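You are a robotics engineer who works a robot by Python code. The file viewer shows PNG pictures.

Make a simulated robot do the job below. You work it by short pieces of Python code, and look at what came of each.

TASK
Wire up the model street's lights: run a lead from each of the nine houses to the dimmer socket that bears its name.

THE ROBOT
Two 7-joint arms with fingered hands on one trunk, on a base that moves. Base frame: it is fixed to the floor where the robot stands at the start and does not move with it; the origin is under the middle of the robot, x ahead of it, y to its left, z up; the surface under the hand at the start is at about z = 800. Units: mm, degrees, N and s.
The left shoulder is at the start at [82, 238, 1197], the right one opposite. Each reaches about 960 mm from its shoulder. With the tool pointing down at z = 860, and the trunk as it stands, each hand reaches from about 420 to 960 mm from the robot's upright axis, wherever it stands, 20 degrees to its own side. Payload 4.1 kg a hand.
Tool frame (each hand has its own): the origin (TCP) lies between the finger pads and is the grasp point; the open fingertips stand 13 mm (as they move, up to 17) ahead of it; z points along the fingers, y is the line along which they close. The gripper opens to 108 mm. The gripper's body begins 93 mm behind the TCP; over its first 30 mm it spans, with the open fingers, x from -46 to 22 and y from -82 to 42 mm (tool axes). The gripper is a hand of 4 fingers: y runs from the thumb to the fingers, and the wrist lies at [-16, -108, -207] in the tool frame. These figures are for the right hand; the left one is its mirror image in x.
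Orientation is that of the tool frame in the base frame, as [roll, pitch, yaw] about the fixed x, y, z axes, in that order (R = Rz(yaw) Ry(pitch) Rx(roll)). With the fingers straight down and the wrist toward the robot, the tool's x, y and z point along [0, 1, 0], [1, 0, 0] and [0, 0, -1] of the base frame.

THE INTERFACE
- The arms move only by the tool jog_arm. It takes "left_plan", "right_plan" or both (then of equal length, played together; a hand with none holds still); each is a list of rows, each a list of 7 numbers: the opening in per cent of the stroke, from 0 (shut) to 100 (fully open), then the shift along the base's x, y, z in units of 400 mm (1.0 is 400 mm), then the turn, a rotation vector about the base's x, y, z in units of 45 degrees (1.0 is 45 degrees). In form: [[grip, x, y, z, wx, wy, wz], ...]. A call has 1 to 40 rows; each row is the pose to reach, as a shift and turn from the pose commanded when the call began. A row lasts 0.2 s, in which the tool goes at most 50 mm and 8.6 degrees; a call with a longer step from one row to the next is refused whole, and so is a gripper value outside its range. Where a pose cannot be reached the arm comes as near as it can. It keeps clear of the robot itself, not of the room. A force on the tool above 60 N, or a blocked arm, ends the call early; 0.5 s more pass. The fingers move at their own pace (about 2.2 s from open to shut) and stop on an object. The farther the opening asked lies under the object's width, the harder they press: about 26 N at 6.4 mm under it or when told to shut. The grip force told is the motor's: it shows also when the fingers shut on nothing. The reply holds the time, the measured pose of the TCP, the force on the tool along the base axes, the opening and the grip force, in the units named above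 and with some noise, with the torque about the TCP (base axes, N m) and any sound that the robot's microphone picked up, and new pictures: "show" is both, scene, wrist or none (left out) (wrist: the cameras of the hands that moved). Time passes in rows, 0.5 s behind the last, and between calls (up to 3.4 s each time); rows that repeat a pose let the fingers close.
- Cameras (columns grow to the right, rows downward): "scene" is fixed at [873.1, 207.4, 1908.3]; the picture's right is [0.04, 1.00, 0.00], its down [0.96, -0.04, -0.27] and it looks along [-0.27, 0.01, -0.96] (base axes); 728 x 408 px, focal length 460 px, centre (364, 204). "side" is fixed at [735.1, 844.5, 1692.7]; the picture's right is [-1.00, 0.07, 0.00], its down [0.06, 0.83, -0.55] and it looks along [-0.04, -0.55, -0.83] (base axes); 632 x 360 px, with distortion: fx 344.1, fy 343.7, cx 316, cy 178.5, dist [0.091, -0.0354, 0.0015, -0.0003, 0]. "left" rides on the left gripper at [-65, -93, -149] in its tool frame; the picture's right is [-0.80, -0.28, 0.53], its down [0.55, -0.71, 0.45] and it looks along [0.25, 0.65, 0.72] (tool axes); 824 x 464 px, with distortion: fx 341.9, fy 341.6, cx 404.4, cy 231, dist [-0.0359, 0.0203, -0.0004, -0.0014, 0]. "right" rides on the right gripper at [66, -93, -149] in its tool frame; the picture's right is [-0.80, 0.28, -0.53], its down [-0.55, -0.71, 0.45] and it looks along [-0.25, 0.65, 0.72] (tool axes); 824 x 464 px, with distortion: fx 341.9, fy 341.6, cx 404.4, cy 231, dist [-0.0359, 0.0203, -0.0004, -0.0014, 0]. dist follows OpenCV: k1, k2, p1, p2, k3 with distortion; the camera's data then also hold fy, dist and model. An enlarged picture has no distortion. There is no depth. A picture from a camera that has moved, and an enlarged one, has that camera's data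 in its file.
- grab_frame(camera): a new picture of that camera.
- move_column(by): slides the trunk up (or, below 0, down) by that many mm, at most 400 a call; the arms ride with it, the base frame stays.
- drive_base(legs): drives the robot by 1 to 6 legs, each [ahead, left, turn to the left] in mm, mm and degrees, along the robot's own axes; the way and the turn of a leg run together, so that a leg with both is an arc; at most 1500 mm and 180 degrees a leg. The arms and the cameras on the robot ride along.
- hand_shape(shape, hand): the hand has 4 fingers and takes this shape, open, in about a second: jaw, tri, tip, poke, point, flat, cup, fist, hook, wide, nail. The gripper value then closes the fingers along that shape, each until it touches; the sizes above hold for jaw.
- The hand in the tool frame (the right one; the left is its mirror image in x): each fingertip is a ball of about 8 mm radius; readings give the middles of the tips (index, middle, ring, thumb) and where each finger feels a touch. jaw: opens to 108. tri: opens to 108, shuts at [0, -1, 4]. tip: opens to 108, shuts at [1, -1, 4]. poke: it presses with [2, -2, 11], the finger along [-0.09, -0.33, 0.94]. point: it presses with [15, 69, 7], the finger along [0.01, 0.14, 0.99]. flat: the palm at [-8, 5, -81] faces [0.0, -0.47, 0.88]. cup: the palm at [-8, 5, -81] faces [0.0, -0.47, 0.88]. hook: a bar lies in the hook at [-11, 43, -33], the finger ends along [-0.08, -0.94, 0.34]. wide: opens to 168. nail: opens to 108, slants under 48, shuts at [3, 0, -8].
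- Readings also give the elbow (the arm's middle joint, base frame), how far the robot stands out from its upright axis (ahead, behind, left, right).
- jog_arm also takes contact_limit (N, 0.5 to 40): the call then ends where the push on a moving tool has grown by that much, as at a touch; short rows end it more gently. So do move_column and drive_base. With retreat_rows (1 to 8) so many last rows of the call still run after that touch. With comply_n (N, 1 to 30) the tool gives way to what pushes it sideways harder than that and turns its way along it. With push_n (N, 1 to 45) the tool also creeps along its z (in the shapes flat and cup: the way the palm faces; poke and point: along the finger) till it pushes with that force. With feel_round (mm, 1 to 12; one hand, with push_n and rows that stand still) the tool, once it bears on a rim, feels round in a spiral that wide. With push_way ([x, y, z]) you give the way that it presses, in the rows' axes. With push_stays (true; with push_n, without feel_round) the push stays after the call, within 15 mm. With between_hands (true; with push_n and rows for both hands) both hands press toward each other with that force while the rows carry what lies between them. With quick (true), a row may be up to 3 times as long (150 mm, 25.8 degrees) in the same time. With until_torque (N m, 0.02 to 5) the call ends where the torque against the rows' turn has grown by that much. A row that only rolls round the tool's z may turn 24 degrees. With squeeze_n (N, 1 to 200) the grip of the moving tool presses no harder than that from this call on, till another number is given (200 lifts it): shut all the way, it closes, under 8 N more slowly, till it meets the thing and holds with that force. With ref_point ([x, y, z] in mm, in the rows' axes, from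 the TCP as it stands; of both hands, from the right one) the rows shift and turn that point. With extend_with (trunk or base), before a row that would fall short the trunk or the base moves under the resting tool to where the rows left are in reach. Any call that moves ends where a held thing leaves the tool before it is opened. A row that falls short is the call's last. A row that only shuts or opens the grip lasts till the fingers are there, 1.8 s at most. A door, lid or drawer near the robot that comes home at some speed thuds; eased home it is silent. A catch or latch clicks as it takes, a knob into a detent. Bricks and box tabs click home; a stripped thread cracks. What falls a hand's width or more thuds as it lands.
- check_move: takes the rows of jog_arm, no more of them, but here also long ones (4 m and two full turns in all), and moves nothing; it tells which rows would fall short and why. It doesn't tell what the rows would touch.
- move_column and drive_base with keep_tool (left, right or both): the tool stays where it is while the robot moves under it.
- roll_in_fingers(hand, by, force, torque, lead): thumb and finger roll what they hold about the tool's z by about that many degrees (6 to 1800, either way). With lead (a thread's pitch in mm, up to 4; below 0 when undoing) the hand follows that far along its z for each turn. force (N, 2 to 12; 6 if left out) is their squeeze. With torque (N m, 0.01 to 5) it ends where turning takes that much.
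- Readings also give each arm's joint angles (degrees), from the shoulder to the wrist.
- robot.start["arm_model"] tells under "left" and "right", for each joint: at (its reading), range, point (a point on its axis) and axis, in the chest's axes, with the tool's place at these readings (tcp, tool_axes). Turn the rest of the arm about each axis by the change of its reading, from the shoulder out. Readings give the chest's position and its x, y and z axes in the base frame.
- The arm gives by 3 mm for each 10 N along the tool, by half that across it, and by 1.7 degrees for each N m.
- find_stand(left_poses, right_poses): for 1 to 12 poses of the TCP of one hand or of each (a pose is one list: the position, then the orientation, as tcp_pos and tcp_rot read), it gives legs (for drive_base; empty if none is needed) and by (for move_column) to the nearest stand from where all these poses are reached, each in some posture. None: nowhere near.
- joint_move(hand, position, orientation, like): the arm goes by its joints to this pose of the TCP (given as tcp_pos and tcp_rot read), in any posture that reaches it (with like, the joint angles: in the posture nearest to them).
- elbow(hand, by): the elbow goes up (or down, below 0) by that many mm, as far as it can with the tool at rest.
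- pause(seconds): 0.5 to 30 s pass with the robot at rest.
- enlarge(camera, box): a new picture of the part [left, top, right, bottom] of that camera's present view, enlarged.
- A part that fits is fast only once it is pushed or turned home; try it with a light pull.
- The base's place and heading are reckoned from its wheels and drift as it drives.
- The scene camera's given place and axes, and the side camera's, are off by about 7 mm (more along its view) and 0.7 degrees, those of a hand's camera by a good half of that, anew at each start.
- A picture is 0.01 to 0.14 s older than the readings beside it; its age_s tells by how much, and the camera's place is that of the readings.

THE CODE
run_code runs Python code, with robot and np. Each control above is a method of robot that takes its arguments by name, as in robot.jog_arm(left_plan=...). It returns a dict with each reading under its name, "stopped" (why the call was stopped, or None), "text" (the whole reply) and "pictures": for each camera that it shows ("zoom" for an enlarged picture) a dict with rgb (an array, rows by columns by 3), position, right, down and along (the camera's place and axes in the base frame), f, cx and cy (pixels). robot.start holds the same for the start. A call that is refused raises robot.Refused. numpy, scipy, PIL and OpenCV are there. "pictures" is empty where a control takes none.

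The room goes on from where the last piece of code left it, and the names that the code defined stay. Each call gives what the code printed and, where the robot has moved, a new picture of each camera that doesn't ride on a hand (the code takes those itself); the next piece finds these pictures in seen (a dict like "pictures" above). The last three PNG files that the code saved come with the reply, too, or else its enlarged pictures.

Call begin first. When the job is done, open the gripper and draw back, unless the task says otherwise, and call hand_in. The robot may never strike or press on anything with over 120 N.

Request:
begin()

```text
The code runs in /workdir/runs/start0.
clock: 0.0
left_tcp_pos: [455.6, 331.1, 1128.6]
left_tcp_rot: [-179.9, 0.0, 90.1]
left_wrist_force: [-0.2, -0.3, -0.1]
left_ft_torque: [-0.03, 0.01, -0.02]
left_opening: 107.9
left_finger_force: 0.2
left_shape: jaw
left_fingertips: [[-8.7, 61.1, 3.1], [10.2, 61.2, 3.7], [27.5, 61.9, 0.7], [7.2, -59.9, 3.1]]
left_joint angles: [34.1, 89.1, -1.1, 127.5, -96.8, 88.6, -133.0]
left_elbow: [175.7, 606.0, 1226.9]
right_tcp_pos: [634.7, -34.2, 1040.0]
right_tcp_rot: [-179.9, 0.1, 90.1]
right_wrist_force: [0.3, -0.6, 0.3]
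right_ft_torque: [0.0, -0.03, -0.02]
right_opening: 108.0
right_finger_force: 0.0
right_shape: jaw
right_fingertips: [[9.2, 61.0, 4.0], [-9.8, 62.7, 4.3], [-27.7, 61.7, -0.1], [-6.8, -61.1, 1.4]]
right_joint angles: [73.0, 37.1, -45.9, 100.4, -131.5, 98.6, -117.1]
right_elbow: [449.1, -364.0, 1159.5]
trunk travel left (down, up): [-700.0, 240.0]
robot x, y, heading: [0.6, -0.8, 0.1]
stands out: [716.0, 289.0, 685.0, 439.0]
chest position: [4.9, 3.1, 1193.2]
chest axes: [[1.0, 0.0, -0.0038], [0.0, 1.0, -0.0013], [0.0038, 0.0013, 1.0]]
at 0 s; pictures: scene, side
```

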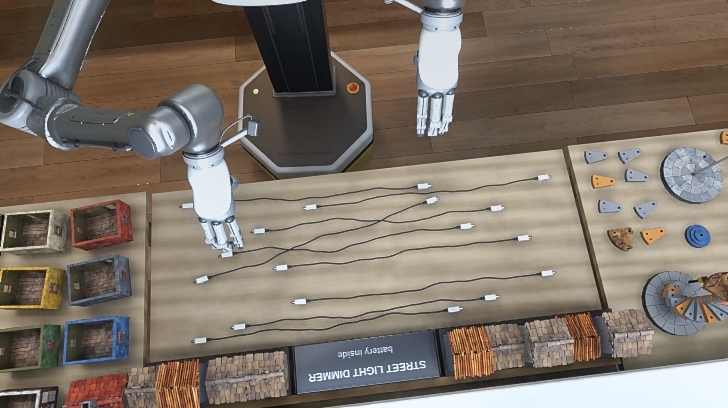

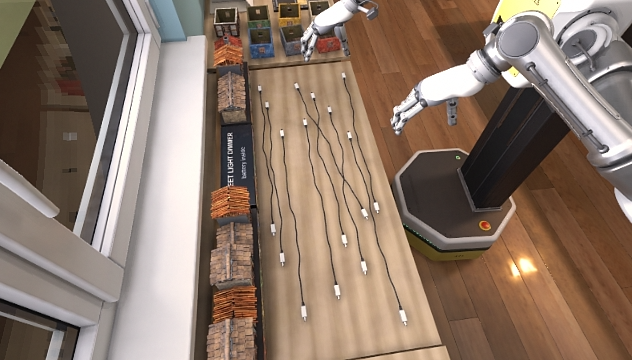

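```python
import numpy as np, cv2
from PIL import Image
print(robot.start.keys())
print(robot.start['arm_model'])
def save(p,name):
    Image.fromarray(np.asarray(p['rgb']).astype(np.uint8)).save(name)
for c in ['left','right']:
    r=robot.grab_frame(camera=c)
    p=r['pictures'][c]
    print({k:v for k,v in p.items() if k!='rgb'})
    save(p,c+'.png')
```

```text
dict_keys(['stopped', 'text', 'clock', 'left_tcp_pos', 'left_tcp_rot', 'left_wrist_force', 'left_ft_torque', 'left_opening', 'left_finger_force', 'left_shape', 'left_fingertips', 'left_joint angles', 'left_elbow', 'right_tcp_pos', 'right_tcp_rot', 'right_wrist_force', 'right_ft_torque', 'right_opening', 'right_finger_force', 'right_shape', 'right_fingertips', 'right_joint angles', 'right_elbow', 'trunk travel left (down, up)', 'robot x, y, heading', 'stands out', 'chest position', 'chest axes', 'pictures', 'arm_model'])
{'left': {'at': [34.13, 89.06, -1.07, 127.49, -96.75, 88.58, -133.0], 'range': [[-66.0, 170.0], [-23.0, 147.0], [-147.0, 147.0], [2.0, 144.0], [-164.0, 164.0], [-115.0, 115.0], [-172.0, 172.0]], 'point': [[65.5, 164.1, 0.8], [77.7, 236.5, 4.5], [97.7, 349.6, 8.7], [170.8, 608.0, 35.1], [250.1, 552.1, 87.5], [337.2, 343.4, 146.6], [370.6, 343.5, 102.9]], 'axis': [[0.0011, -0.9549, -0.2968], [0.8257, -0.1665, 0.5389], [-0.1745, -0.984, -0.0367], [0.5209, -0.0606, -0.8515], [-0.5568, 0.732, -0.3927], [0.5813, 0.6811, 0.4452], [-0.6069, -0.0016, 0.7948]], 'slides': [False, False, False, False, False, False, False], 'tcp': [446.7, 327.6, -59.7], 'tool_axes': [[0.0001, 1.0, 0.0021], [1.0, -0.0001, 0.0064], [0.0064, 0.0021, -1.0]]}, 'right': {'at': [73.0, 37.12, -45.88, 100.38, -131.51, 98.6, -117.08], 'range': [[-66.0, 170.0], [-23.0, 147.0], [-147.0, 147.0], [2.0, 144.0], [-164.0, 164.0], [-115.0,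 115.0], [-172.0, 172.0]], 'point': [[65.5, -167.3, 0.3], [86.3, -236.3, 15.0], [189.6, -283.0, -3.2], [444.5, -366.2, -34.1], [503.0, -281.2, 4.6], [516.8, -54.0, 57.8], [550.2, -53.9, 14.1]], 'axis': [[-0.0011, -0.9557, 0.2942], [-0.2889, -0.2814, -0.9151], [0.8996, -0.4067, -0.1589], [-0.0206, -0.4031, 0.9149], [0.2669, 0.8797, 0.3936], [-0.7079, 0.4561, -0.5394], [0.6067, 0.0016, -0.7949]], 'slides': [False, False, False, False, False, False, False], 'tcp': [626.3, -37.4, -148.4], 'tool_axes': [[-0.0001, 1.0, 0.0019], [1.0, 0.0001, 0.0062], [0.0062, 0.0019, -1.0]]}}
{'position': array([ 362.8,  265.7, 1277.4]), 'right': array([-0.2847, -0.7985, -0.5305]), 'down': array([-0.706 ,  0.549 , -0.4473]), 'along': array([ 0.6484,  0.2472, -0.7201]), 'f': 341.9, 'cx': 404.4, 'cy': 231.0, 'fy': 341.6, 'dist': array([-0.0359,  0.0203, -0.0004, -0.0014,  0.    ]), 'model': 'radial', 'age_s': 0.024}
{'position': array([ 543.3,   30.6, 1189.7]), 'right': array([ 0.2838, -0.7979,  0.5318]), 'down': array([-0.707 , -0.5488, -0.446 ]), 'along': array([ 0.6477, -0.2494, -0.7199]), 'f': 341.9, 'cx': 404.4, 'cy': 231.0, 'fy': 341.6, 'dist': array([-0.0359,  0.0203, -0.0004, -0.0014,  0.    ]), 'model': 'radial', 'age_s': 0.048}
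at 0 s; pictures: left.png, right.png
```

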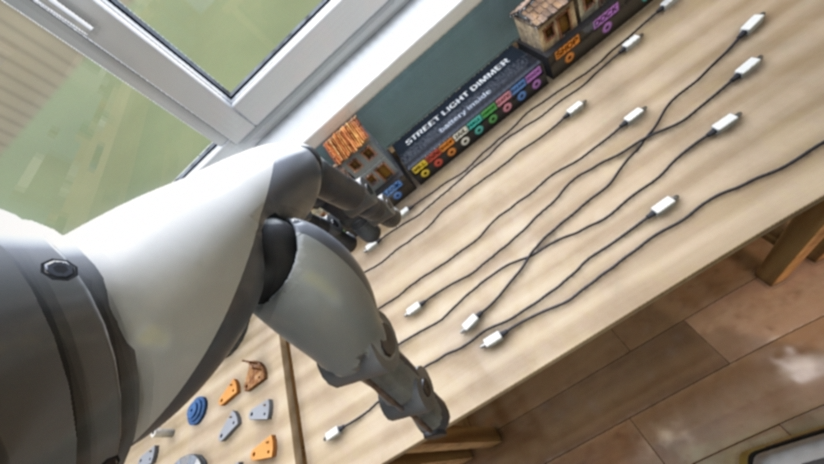

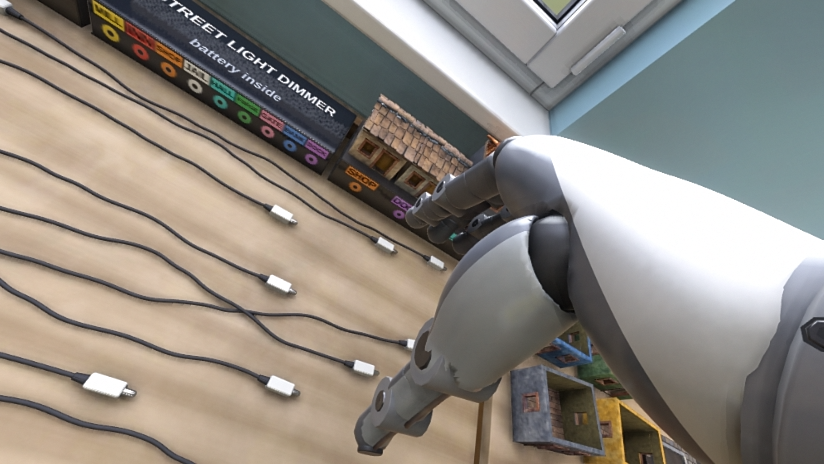

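```python
r=robot.enlarge(camera='right',box=[80,0,440,230]); p=r['pictures']['zoom']; save(p,'z1.png'); print({k:v for k,v in p.items() if k!='rgb'}, p['rgb'].shape)
r=robot.enlarge(camera='right',box=[50,340,170,420]); p=r['pictures']['zoom']; save(p,'z2.png')
r=robot.enlarge(camera='scene',box=[120,150,660,408]); p=r['pictures']['zoom']; save(p,'z3.png');print({k:v for k,v in p.items() if k!='rgb'}, p['rgb'].shape)
```

```text
{'position': array([ 543.3,   30.6, 1189.7]), 'right': array([ 0.2838, -0.7979,  0.5318]), 'down': array([-0.707 , -0.5488, -0.446 ]), 'along': array([ 0.6477, -0.2494, -0.7199]), 'f': 674.2, 'cx': 699.7, 'cy': 461.6, 'age_s': 0.048} (460, 824, 3)
{'position': array([ 873.1,  207.4, 1908.3]), 'right': array([0.0449, 0.999 , 0.    ]), 'down': array([ 0.9623, -0.0433, -0.2684]), 'along': array([-0.2682,  0.0121, -0.9633]), 'f': 620.5, 'cx': 328.9, 'cy': 133.0, 'age_s': 0.026} (408, 728, 3)
at 0 s; pictures: z1.png, z2.png, z3.png
```

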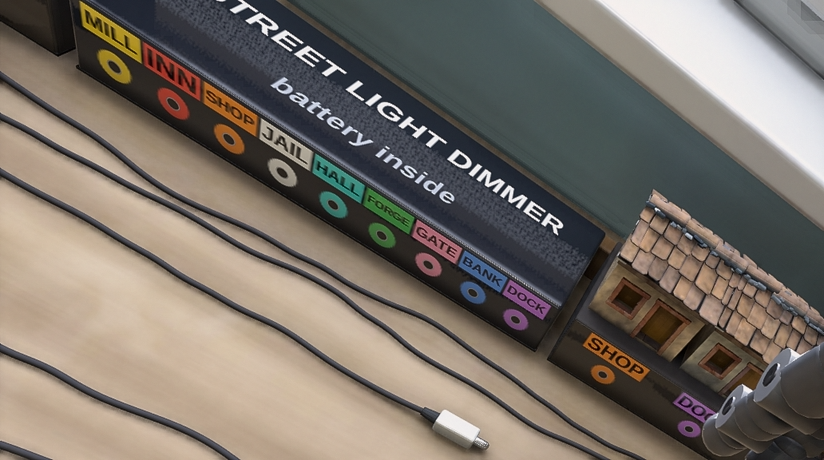

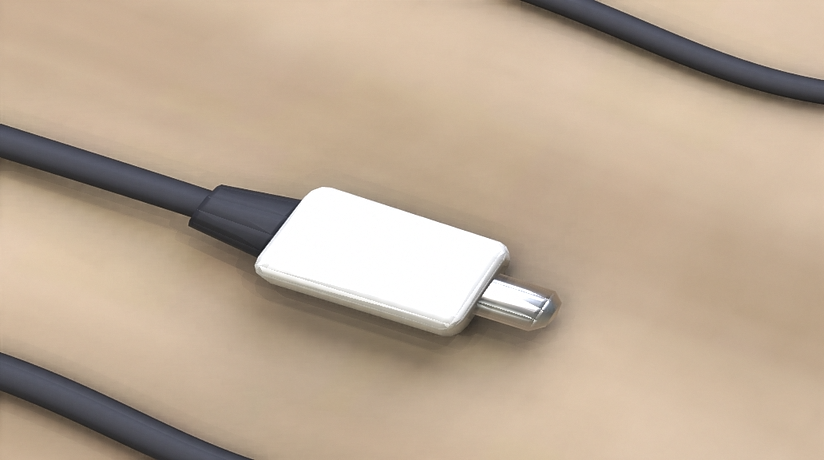

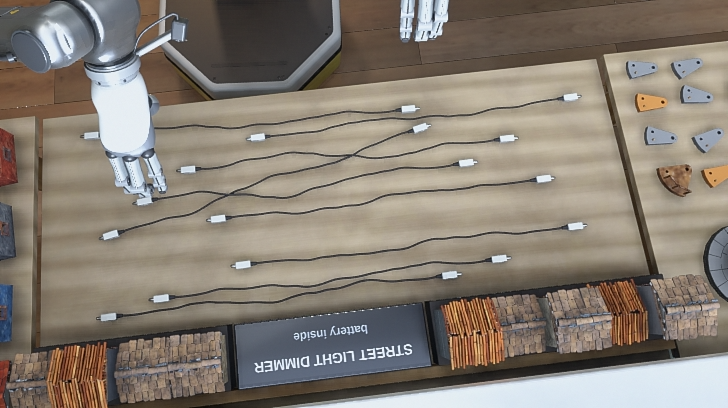

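```python
from scipy.spatial.transform import Rotation as Rot
np.set_printoptions(precision=2,suppress=True,linewidth=160)
def camR(p): return np.array([p['right'],p['down'],p['along']],float)
def Kof(p): return np.array([[p['f'],0,p['cx']],[0,p.get('fy',p['f']),p['cy']],[0,0,1.]])
def ray(p,uv):
    uv=np.array(uv,float).reshape(-1,1,2)
    d=np.array(p['dist'],float) if p.get('dist') is not None else np.zeros(5)
    n=cv2.undistortPoints(uv,Kof(p),d).reshape(-1,2)
    v=np.c_[n,np.ones(len(n))]@camR(p)
    return v/np.linalg.norm(v,axis=1,keepdims=True)
def onz(p,uv,z):
    v=ray(p,uv); o=np.array(p['position'],float)
    return o+v*((z-o[2])/v[:,2])[:,None]
def proj(p,P):
    P=np.array(P,float).reshape(-1,3)
    c=(P-np.array(p['position']))@camR(p).T
    d=np.array(p['dist'],float) if p.get('dist') is not None else np.zeros(5)
    uv,_=cv2.projectPoints(c.reshape(-1,1,3),np.zeros(3),np.zeros(3),Kof(p),d)
    return uv.reshape(-1,2)
def tri(obs):
    A=np.zeros((3,3));b=np.zeros(3)
    for p,uv in obs:
        v=ray(p,uv)[0];M=np.eye(3)-np.outer(v,v);A+=M;b+=M@np.array(p['position'])
    X=np.linalg.solve(A,b)
    return X,[float(np.linalg.norm(np.cross(X-p['position'],ray(p,uv)[0]))) for p,uv in obs]
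S=robot.start['pictures']['scene']
pts={'p1a':(187,206),'p1b':(423,186),'p2a':(310,207),'p2b':(544,177),'p3a':(260,231),'p3b':(497,208),'p4a':(202,279),'p4b':(432,200),'p5a':(226,253),'p5b':(466,226),'p6a':(281,267),'p6b':(524,238),'p7a':(300,301),'p7b':(547,273),'p8a':(239,326),'p8b':(491,297),'p9a':(200,340),'p9b':(454,309),
'tblNL':(562,148),'tblNR':(152,194),'tblFR':(150,365),'tblFL':(603,310)}
for k,v in pts.items(): print(k,onz(S,v,803)[0])
def ortho(p,z,x0,x1,y0,y1,s=1.0):
    xs=np.arange(x1,x0,-1/s); ys=np.arange(y1,y0,-1/s)
    X,Y=np.meshgrid(xs,ys,indexing='ij')
    P=np.stack([X,Y,np.full_like(X,z)],-1).reshape(-1,3)
    uv=proj(p,P).reshape(X.shape+(2,)).astype(np.float32)
    c=(P-np.array(p['position']))@camR(p).T
    bad=((c[:,2]<=1)|(np.hypot(c[:,0],c[:,1])>1.6*c[:,2])).reshape(X.shape)
    uv[bad]=-10
    return cv2.remap(np.asarray(p['rgb']).astype(np.uint8),uv[...,0],uv[...,1],cv2.INTER_CUBIC)
Image.fromarray(ortho(S,803,400,1150,-600,900,1.0)).save('o.png')
```

```text
p1a [ 550.74 -219.29  803.  ]
p1b [524.99 371.98 803.  ]
p2a [567.07  86.68 803.  ]
p2b [514.88 680.27 803.  ]
p3a [622.6  -36.68 803.  ]
p3b [590.54 551.29 803.  ]
p4a [ 733.51 -173.05  803.  ]
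p4b [562.63 391.54 803.  ]
p5a [ 673.41 -118.08  803.  ]
p5b [632.77 469.48 803.  ]
p6a [713.32  15.08 803.  ]
p6b [669.05 607.9  803.  ]
p7a [795.49  60.05 803.  ]
p7b [756.28 651.11 803.  ]
p8a [846.08 -81.87 803.  ]
p8b [806.47 510.51 803.  ]
p9a [ 873.29 -170.75  803.  ]
p9b [830.1  420.57 803.  ]
tblNL [438.43 738.51 803.  ]
tblNR [ 515.47 -308.81  803.  ]
tblFR [ 922.84 -281.47  803.  ]
tblFL [848.05 769.09 803.  ]
at 0 s; pictures: o.png
```

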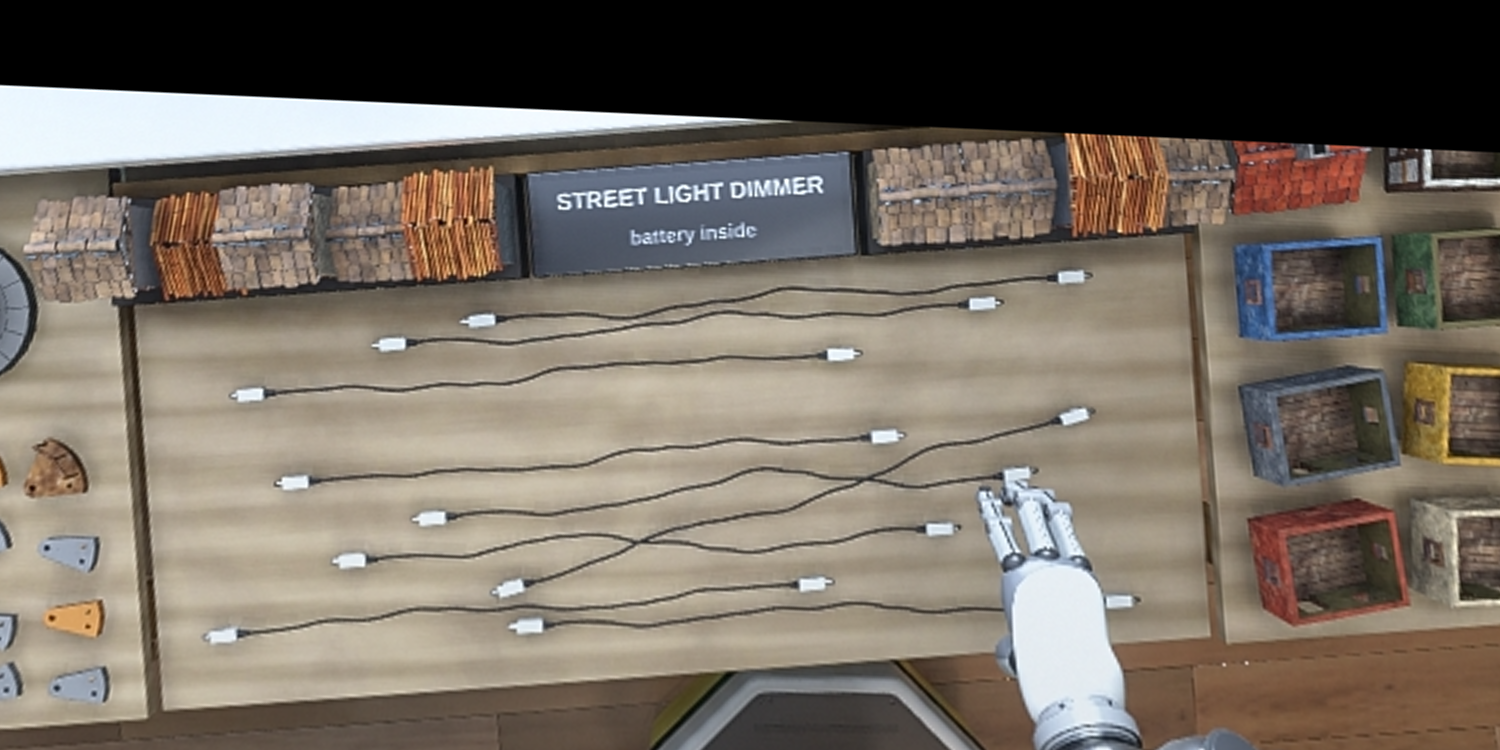

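```python
import time, pickle
ST={'last':robot.start}
GR={'left':100.,'right':100.}
def upd(r):
    if 'left_tcp_pos' in r: ST['last']=r
    return r
def pose(h,r=None):
    r=r or ST['last']
    return np.array(r[h+'_tcp_pos'],float), Rot.from_euler('xyz',r[h+'_tcp_rot'],degrees=True)
def eul(R): return [float(a) for a in R.as_euler('xyz',degrees=True)]
def rows_to(h,wps,step=40.,astep=7.,g=None,hold=0):
    """wps: list of (pos,R[,grip]); rows relative to the measured pose"""
    p0,R0=pose(h); rows=[]; pc,Rc=p0,R0; gc=GR[h] if g is None else g
    for w in wps:
        p=np.array(w[0],float) if w[0] is not None else pc; R=w[1] if len(w)>1 and w[1] is not None else Rc
        if len(w)>2 and w[2] is not None: gc=w[2]
        dv=(R*Rc.inv()).as_rotvec()
        n=int(max(1,np.ceil(np.linalg.norm(p-pc)/step),np.ceil(np.degrees(np.linalg.norm(dv))/astep)))
        for i in range(1,n+1):
            pi=pc+(p-pc)*i/n; Ri=Rot.from_rotvec(dv*i/n)*Rc
            rows.append([float(gc)]+list((pi-p0)/400)+list(np.degrees((Ri*R0.inv()).as_rotvec())/45))
        pc,Rc=p,R
    rows+= [rows[-1]]*hold
    return [[float(x) for x in r] for r in rows],gc
def brief(r,h):
    p,R=pose(h,r)
    print(f"[{r['clock']:.0f}s] {h} pos",p,'rot',np.array(r[h+'_tcp_rot']),'F',np.array(r[h+'_wrist_force']),'open',r[h+'_opening'],'gf',r[h+'_finger_force'],'stopped:',r['stopped'])
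def go(h,wps,step=40.,astep=7.,g=None,hold=0,quiet=False,**kw):
    rows,gc=rows_to(h,wps,step,astep,g,hold)
    assert len(rows)<=40,len(rows)
    r=upd(robot.jog_arm(**{h+'_plan':rows},**kw)); GR[h]=gc
    if not quiet or r['stopped']: brief(r,h)
    return r
def chk(h,wps,**k):
    rows,gc=rows_to(h,wps,**k)
    return robot.check_move(**{h+'_plan':rows})['text']
def snap(c,name=None):
    r=robot.grab_frame(camera=c); p=r['pictures'][c]
    if name: save(p,name)
    return p
def zoom(c,box,name=None):
    r=robot.enlarge(camera=c,box=[int(round(b)) for b in box]); p=r['pictures']['zoom']
    if name: save(p,name)
    return p
print(chk('right',[([680,-330,1000],None)]))
print(chk('left',[([600,680,1030],None)]))
r=go('right',[([680,-330,1000],None)])
print(r['text'])
r=go('left',[([600,680,1030],None)])
PR1=snap('right','right.png'); PL1=snap('left','left.png')
```

```text
every row is in reach
right fingertips at the last pose, as now bent (base frame): [[739.0, -323.0, 997.0], [740.0, -342.0, 997.0], [740.0, -360.0, 1001.0], [617.0, -339.0, 999.0]]
left hand would fall short: row 6, 7, 8, 9, 10 (row 6: joint 7 at its end (1 is at the shoulder); short by 4.0 mm and 0.0 degrees; another posture of the arm reaches the last pose; with extend_with the robot looks for a place from which the rows are in reach)
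left fingertips at the last pose, as now bent (base frame): [[659.0, 670.0, 1027.0], [659.0, 689.0, 1027.0], [660.0, 707.0, 1031.0], [537.0, 686.0, 1029.0]]
[3s] right pos [ 677.6 -331.3 1001. ] rot [-179.9    0.2   90.1] F [ 1.3 -0.1 -0.6] open 108.0 gf 0.0 stopped: None
clock: 2.7
left_tcp_pos: [455.9, 329.0, 1128.4]
left_tcp_rot: [-179.9, 0.0, 90.1]
left_wrist_force: [-0.9, -0.3, 0.2]
left_ft_torque: [-0.02, 0.02, 0.0]
left_opening: 107.9
left_finger_force: 0.1
left_shape: jaw
left_fingertips: [[-8.7, 61.1, 3.1], [10.2, 61.2, 3.7], [27.5, 61.9, 0.7], [7.2, -59.9, 3.1]]
left_joint angles: [34.1, 89.0, -1.2, 127.3, -96.8, 88.5, -133.1]
left_elbow: [177.8, 612.5, 1227.8]
right_tcp_pos: [677.6, -331.3, 1001.0]
right_tcp_rot: [-179.9, 0.2, 90.1]
right_wrist_force: [1.3, -0.1, -0.6]
right_ft_torque: [-0.03, -0.02, -0.03]
right_opening: 108.0
right_finger_force: 0.0
right_shape: jaw
right_fingertips: [[9.2, 61.0, 4.0], [-9.8, 62.7, 4.3], [-27.7, 61.7, -0.1], [-6.8, -61.1, 1.4]]
right_joint angles: [52.3, 67.6, -35.7, 93.8, -117.4, 72.9, -147.1]
right_elbow: [306.0, -547.4, 1155.3]
right joints allow a turn about the tool's z of: [340.0, -10.0]
trunk travel left (down, up): [-700.0, 240.0]
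robot x, y, heading: [0.6, -0.8, 0.1]
stands out: [760.0, 289.0, 684.0, 627.0]
chest position: [4.6, 0.2, 1192.9]
chest axes: [[1.0, -0.0001, -0.0034], [0.0001, 1.0, -0.0001], [0.0034, 0.0001, 1.0]]
[5s] left pos [ 541.4  536.5 1069.9] rot [-179.9    0.    90.8] F [ 0.3 -0.1 -0.6] open 107.6 gf 0.0 stopped: None
at 5 s; pictures: scene, side, right.png, left.png
```

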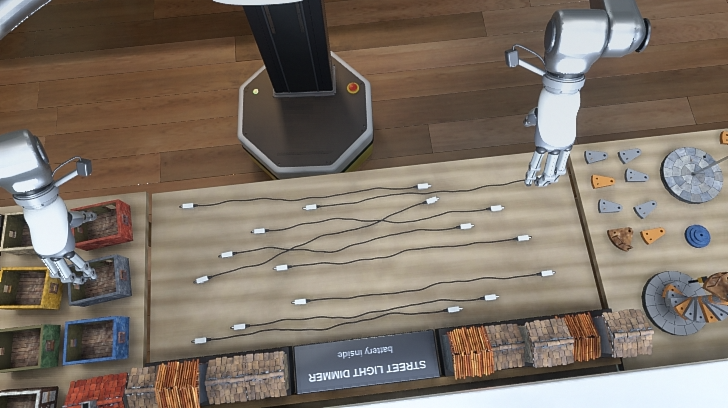

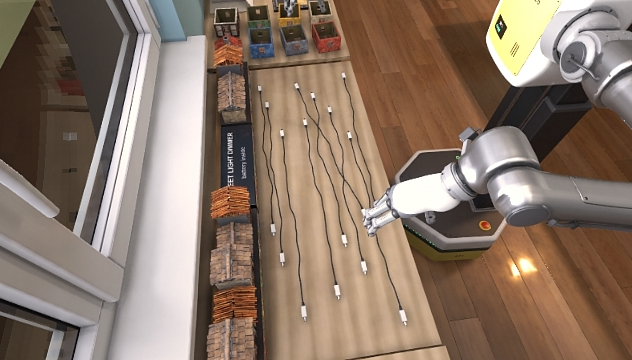

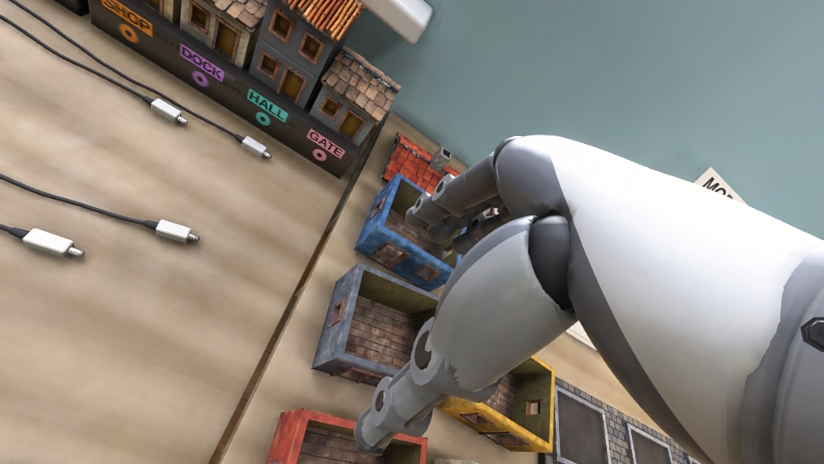

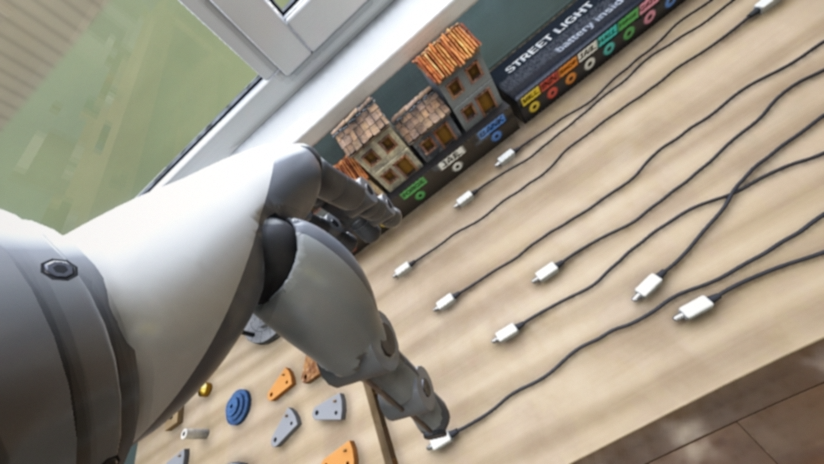

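```python
for sh in ['tip','nail']:
    r=upd(robot.hand_shape(shape=sh,hand='right')); print(sh,r['right_fingertips'],r['right_opening'])
    for g in [45,30,22,13,0]:
        r=go('right',[(None,None,g)],hold=1,quiet=True); print(g,r['right_opening'],r['right_fingertips'])
        if g==13: snap('right',f'r_{sh}.png')
    r=go('right',[(None,None,30)],hold=1,quiet=True)
print(r['text'])
zoom('scene',[0,130,140,290],'zs.png')
```

```text
tip [[-0.3, 57.2, 3.8], [-9.6, -2.8, -45.1], [-27.2, -7.9, -56.9], [-6.8, -61.1, 1.4]] 103.7
45 49.4 [[0.3, 31.7, 4.2], [-9.6, -4.3, -51.0], [-26.3, -7.5, -58.9], [-2.7, -32.6, 3.0]]
30 30.4 [[1.2, 20.5, 4.0], [-8.6, -3.9, -52.5], [-27.3, -7.8, -60.2], [-0.5, -22.7, 3.2]]
22 22.2 [[1.3, 18.1, 5.2], [-9.7, -3.7, -50.8], [-27.3, -7.8, -60.2], [-0.4, -18.4, 2.4]]
13 14.2 [[0.5, 14.3, 4.3], [-10.3, -3.9, -50.2], [-27.3, -7.8, -60.2], [-0.2, -14.7, 2.5]]
0 0.0 [[1.4, 3.0, 3.5], [-9.5, -4.4, -54.6], [-27.2, -8.0, -64.2], [1.5, -6.5, 3.0]]
nail [[1.1, 57.9, 4.9], [-9.5, -4.4, -51.3], [-27.0, -8.3, -59.9], [-7.4, -60.1, 1.4]] 103.3
45 48.5 [[0.3, 32.1, -8.3], [-9.5, -4.4, -51.3], [-27.0, -8.3, -59.9], [-1.8, -32.8, -8.0]]
30 30.5 [[2.3, 23.2, -6.7], [-9.5, -4.4, -51.3], [-27.0, -8.3, -59.9], [-1.0, -23.4, -8.0]]
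22 23.2 [[2.7, 20.8, -8.7], [-9.5, -4.4, -51.3], [-26.9, -7.3, -59.7], [-0.9, -19.8, -8.8]]
13 13.8 [[2.2, 15.2, -7.0], [-10.2, -4.1, -51.1], [-26.7, -7.5, -59.5], [1.3, -15.1, -9.3]]
0 0.0 [[3.4, 4.9, -8.5], [-9.8, -5.0, -55.2], [-26.7, -7.5, -64.0], [2.6, -5.6, -9.9]]
clock: 23.8
left_tcp_pos: [541.5, 536.5, 1069.9]
left_tcp_rot: [-179.9, 0.0, 90.8]
left_wrist_force: [0.8, 0.1, -0.1]
left_mean force: [-0.02, 0.09, -0.13]
left_ft_torque: [0.03, -0.02, -0.03]
left_opening: 107.6
left_finger_force: 0.0
left_shape: jaw
left_fingertips: [[-8.7, 61.1, 3.1], [10.4, 61.7, 4.3], [27.5, 61.9, 0.7], [7.2, -59.9, 3.1]]
left_joint angles: [3.2, 95.6, 5.1, 94.8, -88.5, 60.8, -172.1]
left_elbow: [104.4, 621.3, 1241.6]
right_tcp_pos: [678.7, -332.2, 1002.9]
right_tcp_rot: [-179.9, 0.2, 90.1]
right_wrist_force: [0.0, 0.2, -1.0]
right_mean force: [-0.07, -0.22, -0.15]
right_ft_torque: [0.0, 0.01, 0.02]
right_opening: 32.7
right_finger_force: 0.0
right_shape: nail
right_fingertips: [[1.5, 23.9, -8.0], [-9.5, -3.5, -51.1], [-27.2, -7.9, -59.7], [-0.1, -24.6, -8.8]]
right_joint angles: [51.6, 67.2, -35.0, 93.8, -117.9, 73.2, -147.3]
right_elbow: [305.4, -546.6, 1151.4]
right joints allow a turn about the tool's z of: [340.0, -10.0]
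trunk travel left (down, up): [-700.0, 240.0]
robot x, y, heading: [0.6, -0.8, 0.1]
stands out: [743.0, 289.0, 693.0, 626.0]
chest position: [4.1, 0.9, 1194.9]
chest axes: [[1.0, 0.0, -0.0034], [0.0, 1.0, -0.0007], [0.0034, 0.0007, 1.0]]
at 24 s; pictures: scene, side, r_tip.png, r_nail.png, zs.png
```

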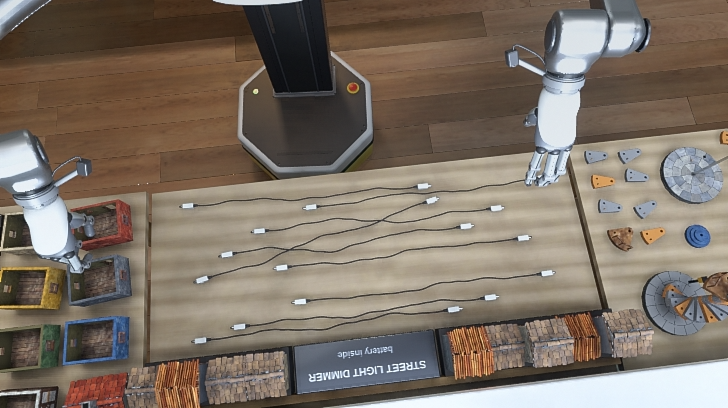

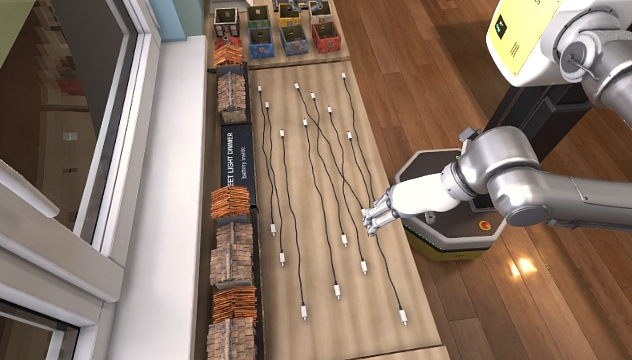

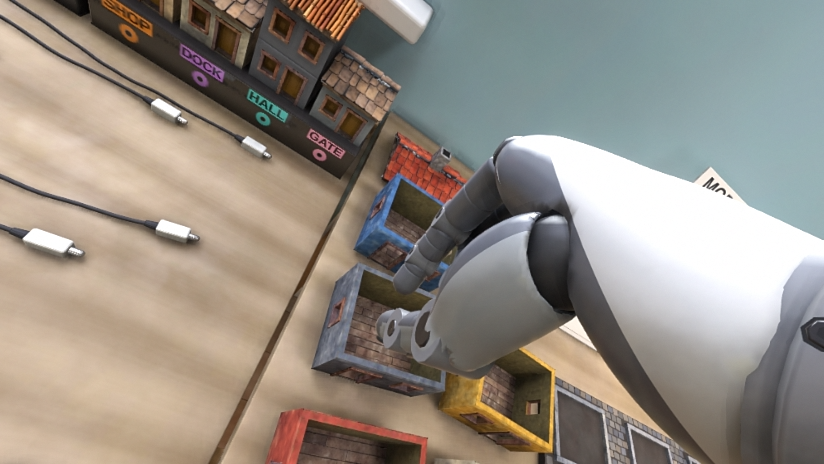

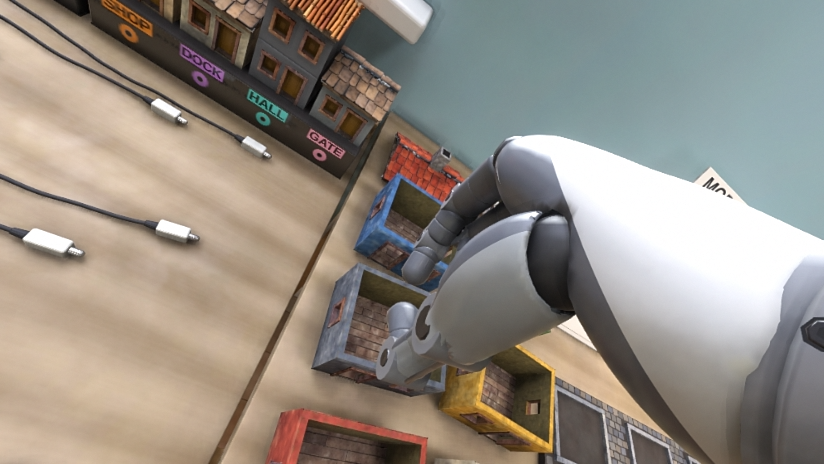

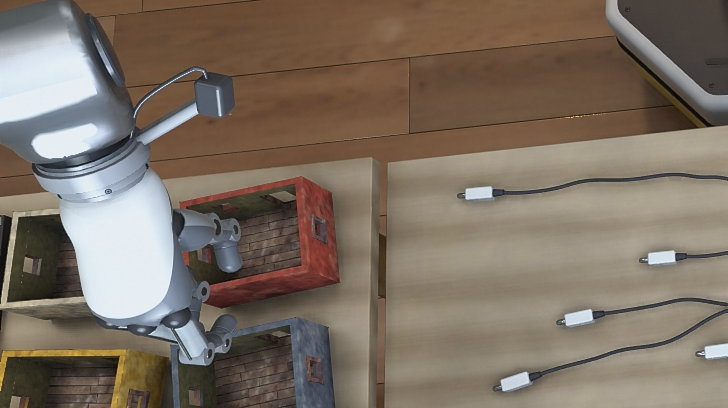

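```python
AM=robot.start['arm_model']
def fk(h,q,full=False):
    m=AM[h]; T=np.eye(4); pts=[]
    for i in range(7):
        a=np.array(m['axis'][i]); a=a/np.linalg.norm(a); p=np.array(m['point'][i])
        pts.append(T[:3,:3]@p+T[:3,3])
        R=cv2.Rodrigues(a*np.radians(q[i]-m['at'][i]))[0]
        Ti=np.eye(4);Ti[:3,:3]=R;Ti[:3,3]=p-R@p
        T=T@Ti
    P=T[:3,:3]@np.array(m['tcp'])+T[:3,3]; R=T[:3,:3]@np.array(m['tool_axes']).T
    return (P,R,np.array(pts)) if full else (P,R)
def chest(r=None):
    r=r or ST['last']; return np.array(r['chest position']),np.array(r['chest axes']).T
r=ST['last']; c,CA=chest()
for h in ['left','right']:
    P,R=fk(h,r[h+'_joint angles']); print(CA@P+c, r[h+'_tcp_pos'], eul(Rot.from_matrix(CA@R)))
r=upd(robot.hand_shape(shape='tip',hand='right'))
r=upd(robot.hand_shape(shape='tip',hand='left'))
Z1=zoom('right',[170,30,370,190],'z1.png')
Z2=zoom('left',[380,80,560,220],'z2.png')
Z3=zoom('right',[0,205,130,280],'z3.png')
for z in (Z1,Z2,Z3): print({k:v for k,v in z.items() if k!='rgb'},z['rgb'].shape)
```

```text
[ 536.96  534.94 1072.74] [541.5, 536.5, 1069.9] [179.86168020681453, -0.07625837100396357, 90.68420220996802]
[ 674.26 -332.71 1002.58] [678.7, -332.2, 1002.9] [179.98823501497424, 0.006577092982741322, 89.9348469635281]
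{'position': array([ 586.9, -265.7, 1151.5]), 'right': array([ 0.29, -0.8 ,  0.53]), 'down': array([-0.71, -0.55, -0.44]), 'along': array([ 0.65, -0.25, -0.72]), 'f': 966.2, 'cx': 795.5, 'cy': 575.7, 'age_s': 0.033} (460, 824, 3)
{'position': array([ 449.7,  469.9, 1218.8]), 'right': array([-0.27, -0.8 , -0.53]), 'down': array([-0.71,  0.54, -0.45]), 'along': array([ 0.65,  0.26, -0.72]), 'f': 1107.8, 'cx': 196.0, 'cy': 495.4, 'age_s': 0.035} (460, 824, 3)
{'position': array([ 586.9, -265.7, 1151.5]), 'right': array([ 0.29, -0.8 ,  0.53]), 'down': array([-0.71, -0.55, -0.44]), 'along': array([ 0.65, -0.25, -0.72]), 'f': 2065.4, 'cx': 2478.0, 'cy': 158.7, 'age_s': 0.047} (460, 824, 3)
at 27 s; pictures: scene, side, z1.png, z2.png, z3.png
```

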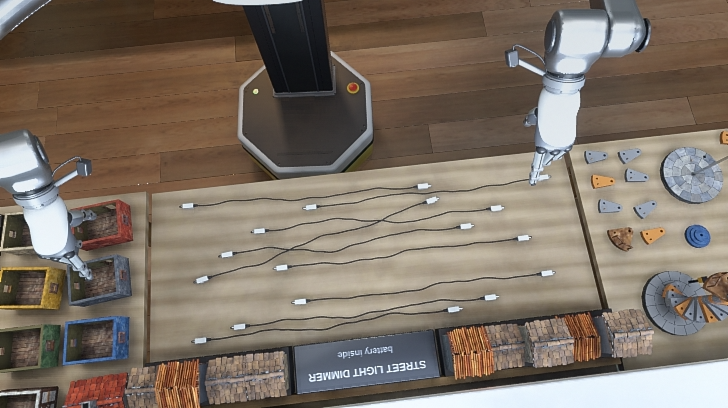

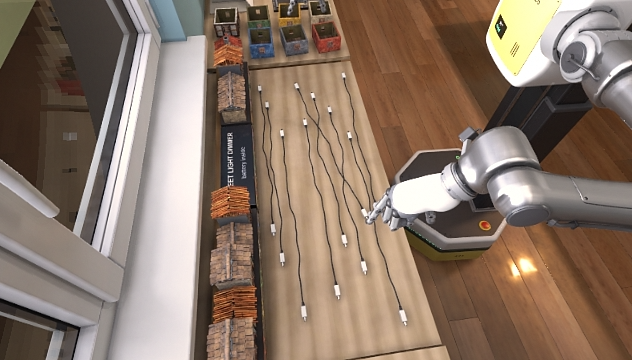

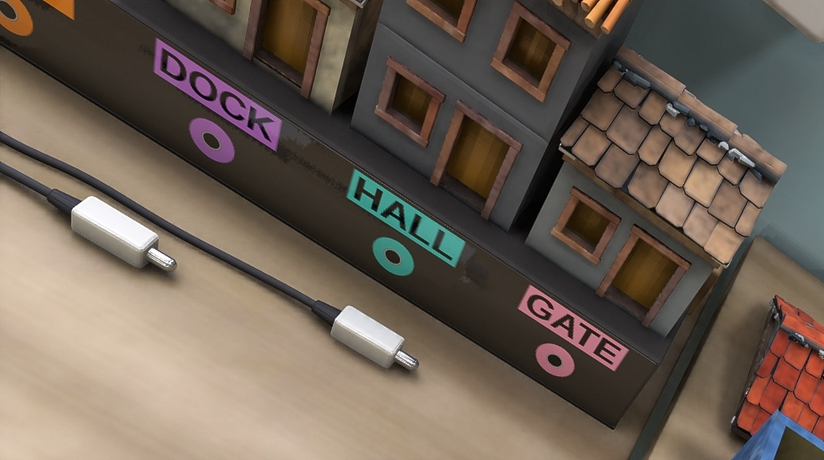

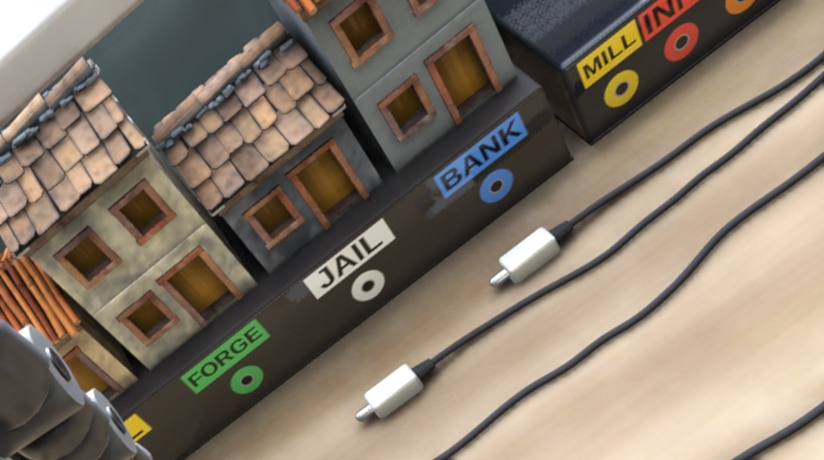

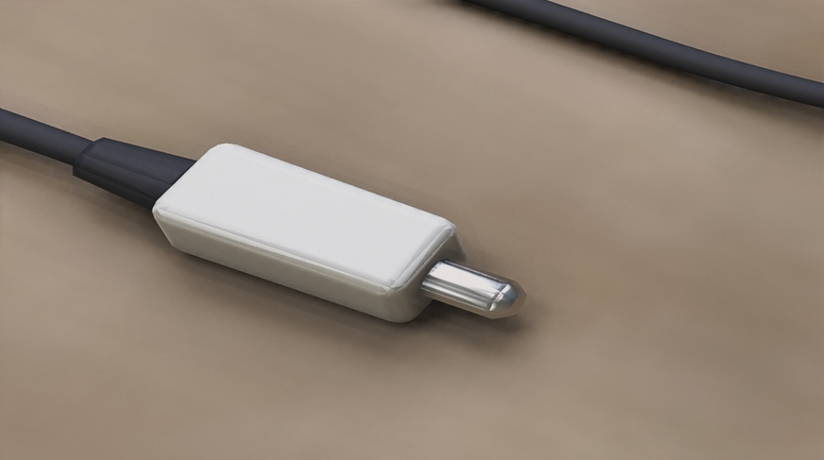

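```python
from scipy.optimize import least_squares
def toolR(h,yaw,t=30.,roll=0.,pitch=0.):
    """plug axis f horizontal at heading yaw; tool leans back by t; roll>0 brings the wrist over the plug"""
    f=np.array([np.cos(np.radians(yaw)),np.sin(np.radians(yaw)),0]);up=np.array([0,0,1.])
    tr=np.radians(t+pitch); z=np.sin(tr)*f-np.cos(tr)*up; x=np.cos(tr)*f+np.sin(tr)*up
    if h=='left': x=-x
    R=Rot.from_matrix(np.c_[x,np.cross(z,x),z])
    return Rot.from_rotvec(f*np.radians(roll)*(1 if h=='right' else -1))*R
def ik(h,P,R,q0,cz=1193.):
    rg=np.array(AM[h]['range']); Pc=np.array(P)-np.array([8,0,cz]); Rm=R.as_matrix(); q0=np.clip(q0,rg[:,0]+6,rg[:,1]-6)
    def f(q):
        p,r=fk(h,q); return np.r_[p-Pc,Rot.from_matrix(r@Rm.T).as_rotvec()*300,(q-q0)*0.01]
    s=least_squares(f,q0,bounds=(rg[:,0]+5,rg[:,1]-5),max_nfev=60)
    return s.x,np.linalg.norm(s.fun[:6])
q0=np.array([60,45,-40,95,-120,85,-110.])
for D in (760,830):
  for t,roll in ((30,0),(30,25)):
    print('D',D,'t',t,'roll',roll)
    for y in (-500,-350,-200,-50,100,200):
        q,e=ik('right',[D-20,y,825],toolR('right',0,t,roll),q0)
        print('  ',y,q.round(0),round(e,1),fk('right',q,True)[2][3].round(0))
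print('pick')
for x in (450,600,750):
    for y in (-300,-100,100,300):
        q,e=ik('right',[x,y,808],toolR('right',90,30),q0); print(x,y,q.round(0),round(e,1),fk('right',q,True)[2][3].round(0))
```

```text
D 760 t 30 roll 0
   -500 [  45.   57.  -44.   75. -155.   78.  -53.] 0.0 [ 313. -518. -120.]
   -350 [  51.   46.  -50.   81. -159.   93.  -43.] 0.0 [ 363. -457. -137.]
   -200 [  59.   32.  -58.   77. -159.  102.  -34.] 0.0 [ 418. -357. -138.]
   -50 [  67.   13.  -62.   60. -159.  104.  -30.] 0.0 [ 443. -222. -128.]
   100 [  83.  -18.  -58.    8. -159.   86.  -33.] 4.1 [385.  -9. -69.]
   200 [  82.  -18.  -58.   19. -159.   89.  -29.] 60.4 [384. -11. -75.]
D 760 t 30 roll 25
   -500 [  37.   57.  -27.   66. -134.   69.  -68.] 0.0 [ 286. -528. -141.]
   -350 [  40.   47.  -29.   79. -145.   82.  -52.] 0.0 [ 319. -481. -174.]
   -200 [  47.   35.  -36.   81. -152.   91.  -40.] 0.0 [ 370. -403. -187.]
   -50 [  59.   22.  -49.   72. -150.   92.  -27.] 0.0 [ 423. -299. -159.]
   100 [  66.    1.  -46.   50. -159.   91.  -26.] 0.0 [ 426. -151. -143.]
   200 [  83.  -18.  -40.   10. -159.   73.  -28.] 6.8 [389. -13. -64.]
D 830 t 30 roll 0
   -500 [  52.   48.  -43.   54. -157.   71.  -61.] 0.0 [ 366. -464. -120.]
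   -350 [  58.   39.  -51.   62. -159.   84.  -49.] 0.0 [ 402. -407. -124.]
   -200 [  65.   25.  -58.   56. -159.   91.  -40.] 0.0 [ 440. -308. -118.]
   -50 [  74.    4.  -60.   32. -159.   89.  -37.] 0.0 [ 445. -154.  -96.]
   100 [  84.  -15.  -57.    7. -159.   79.  -36.] 46.7 [399. -26. -63.]
   200 [  85.  -18.  -56.   10. -159.   79.  -33.] 96.4 [386.  -7. -60.]
D 830 t 30 roll 25
   -500 [  50.   49.  -31.   43. -133.   63.  -76.] 0.0 [ 354. -477. -122.]
   -350 [  50.   42.  -33.   60. -144.   74.  -58.] 0.0 [ 371. -438. -149.]
   -200 [  56.   31.  -41.   62. -148.   81.  -44.] 0.0 [ 410. -365. -149.]
   -50 [  65.   17.  -48.   50. -150.   82.  -35.] 0.0 [ 442. -252. -129.]
   100 [  82.   -9.  -37.    7. -159.   67.  -37.] 4.5 [421. -62. -59.]
   200 [  83.  -15.  -38.    7. -159.   66.  -32.] 50.6 [401. -27. -56.]
pick
450 -300 [  20.   87.  -54.  117. -126.   15. -116.] 0.0 [ 144. -617.  -26.]
450 -100 [  20.   54.  -42.  129. -150.   58. -103.] 0.0 [ 207. -528. -216.]
450 100 [  94.   18. -112.  118. -159.   66.  -19.] 1.6 [ 470. -205.   29.]
450 300 [  69.   -0.  -80.   90. -159.   74.  -60.] 0.0 [ 420. -135. -146.]
600 -300 [  16.   58.  -23.   92. -104.   42. -160.] 0.0 [ 181. -552. -195.]
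600 -100 [  34.   48.  -44.  103. -136.   49. -117.] 0.0 [ 289. -488. -200.]
600 100 [  47.   25.  -54.   95. -153.   60.  -99.] 0.0 [ 377. -335. -219.]
600 300 [  60.   -2.  -59.   66. -159.   58.  -92.] 0.0 [ 400. -141. -186.]
750 -300 [  42.   53.  -47.   64.  -90.   36. -167.] 19.4 [ 313. -503. -149.]
750 -100 [  45.   36.  -41.   68. -119.   43. -144.] 0.0 [ 362. -408. -194.]
750 100 [  57.   17.  -50.   58. -136.   43. -123.] 0.0 [ 418. -269. -178.]
750 300 [  75.  -17.  -15.    7. -159.   28. -136.] 8.7 [396. -39. -98.]
at 27 s; pictures: none, as the robot has not moved
```

```python
print(chk('right',[([520,-300,1060],toolR('right',50,10))]))
print(chk('left',[([520,300,1060],toolR('left',-50,10))]))
r=go('right',[([520,-300,1060],toolR('right',50,10))],g=30)
r=go('left',[([520,300,1060],toolR('left',-50,10))],g=30)
r=upd(robot.drive_base(legs=[[0,0,4.0],[105,143,0]]))
print(r['text'])
```

```text
every row is in reach
right fingertips at the last pose, as now bent (base frame): [[567.0, -338.0, 1055.0], [504.0, -311.0, 1106.0], [490.0, -323.0, 1112.0], [469.0, -265.0, 1054.0]]
every row is in reach
left fingertips at the last pose, as now bent (base frame): [[566.0, 340.0, 1057.0], [504.0, 313.0, 1109.0], [490.0, 325.0, 1115.0], [468.0, 267.0, 1057.0]]
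[32s] right pos [ 521.3 -299.7 1058.1] rot [179.9 -10.2  50.1] F [ 0.3  0.1 -0.2] open 34.3 gf 6.9 stopped: None
[35s] left pos [ 517.3  300.3 1061.1] rot [179.6   9.9 130.1] F [0.6 0.6 0.1] open 31.5 gf 0.0 stopped: None
clock: 37.2
left_tcp_pos: [592.1, 487.6, 1060.8]
left_tcp_rot: [179.7, 10.0, 134.1]
left_wrist_force: [-0.5, -0.6, 1.1]
left_ft_torque: [-0.04, 0.0, -0.02]
left_opening: 31.5
left_finger_force: 0.0
left_shape: tip
left_fingertips: [[-0.1, 23.7, 3.9], [8.7, -4.4, -50.8], [27.8, -7.7, -59.7], [2.1, -23.5, 2.8]]
left_joint angles: [52.4, 75.3, -28.5, 128.7, -119.5, 105.3, -83.9]
left_elbow: [328.4, 738.2, 1191.9]
right_tcp_pos: [634.4, -113.0, 1057.4]
right_tcp_rot: [-180.0, -10.2, 54.0]
right_wrist_force: [0.3, 0.6, 0.0]
right_ft_torque: [0.0, -0.01, 0.03]
right_opening: 33.4
right_finger_force: 0.0
right_shape: tip
right_fingertips: [[-0.1, 22.8, 4.6], [-8.7, -3.2, -51.1], [-27.2, -7.9, -59.7], [-1.3, -25.0, 2.8]]
right_joint angles: [53.5, 76.0, -30.5, 128.4, -119.1, 103.7, -83.4]
right_elbow: [408.4, -401.9, 1198.3]
trunk travel left (down, up): [-702.0, 238.0]
robot x, y, heading: [95.5, 150.2, 4.3]
stands out: [563.0, 289.0, 648.0, 649.0]
chest position: [99.4, 151.3, 1196.2]
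chest axes: [[0.9976, 0.0695, -0.0031], [-0.0695, 0.9976, 0.0002], [0.0031, 0.0, 1.0]]
at 37 s; pictures: scene, side
```

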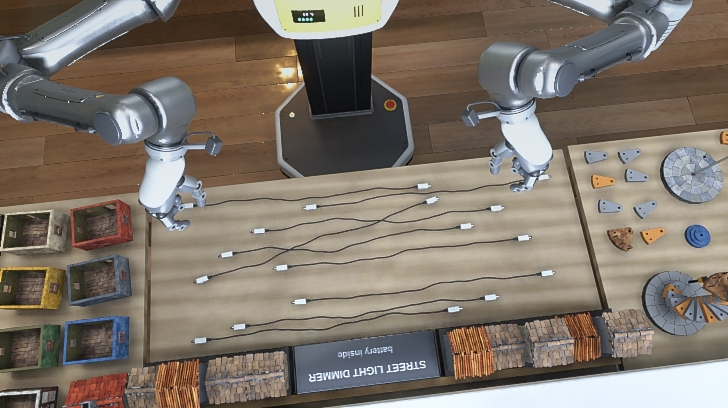

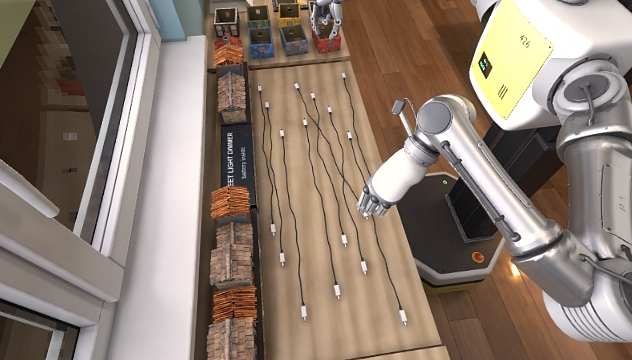

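```python
YAW=4.06
wp=[([780,60,920],toolR('right',YAW,30,20))]
print(chk('right',wp))
r=go('right',wp,g=20); print(r['right_joint angles'],r['right_elbow'])
p=snap('right','right.png')
zoom('scene',[200,150,440,330],'zs.png')
zoom('side',[220,60,400,240],'zs2.png')
```

```text
every row is in reach
right fingertips at the last pose, as now bent (base frame): [[784.0, 41.0, 909.0], [748.0, 49.0, 959.0], [728.0, 52.0, 959.0], [779.0, 86.0, 925.0]]
[40s] right pos [781.8  62.1 920.4] rot [-157.5  -28.    -7.1] F [-0.3 -0.4 -0.3] open 19.4 gf 0.0 stopped: None
[68.5, 42.3, -61.8, 94.8, -131.8, 100.1, -15.7] [550.7, -217.9, 1135.9]
at 40 s; pictures: scene, side, right.png, zs.png, zs2.png
```

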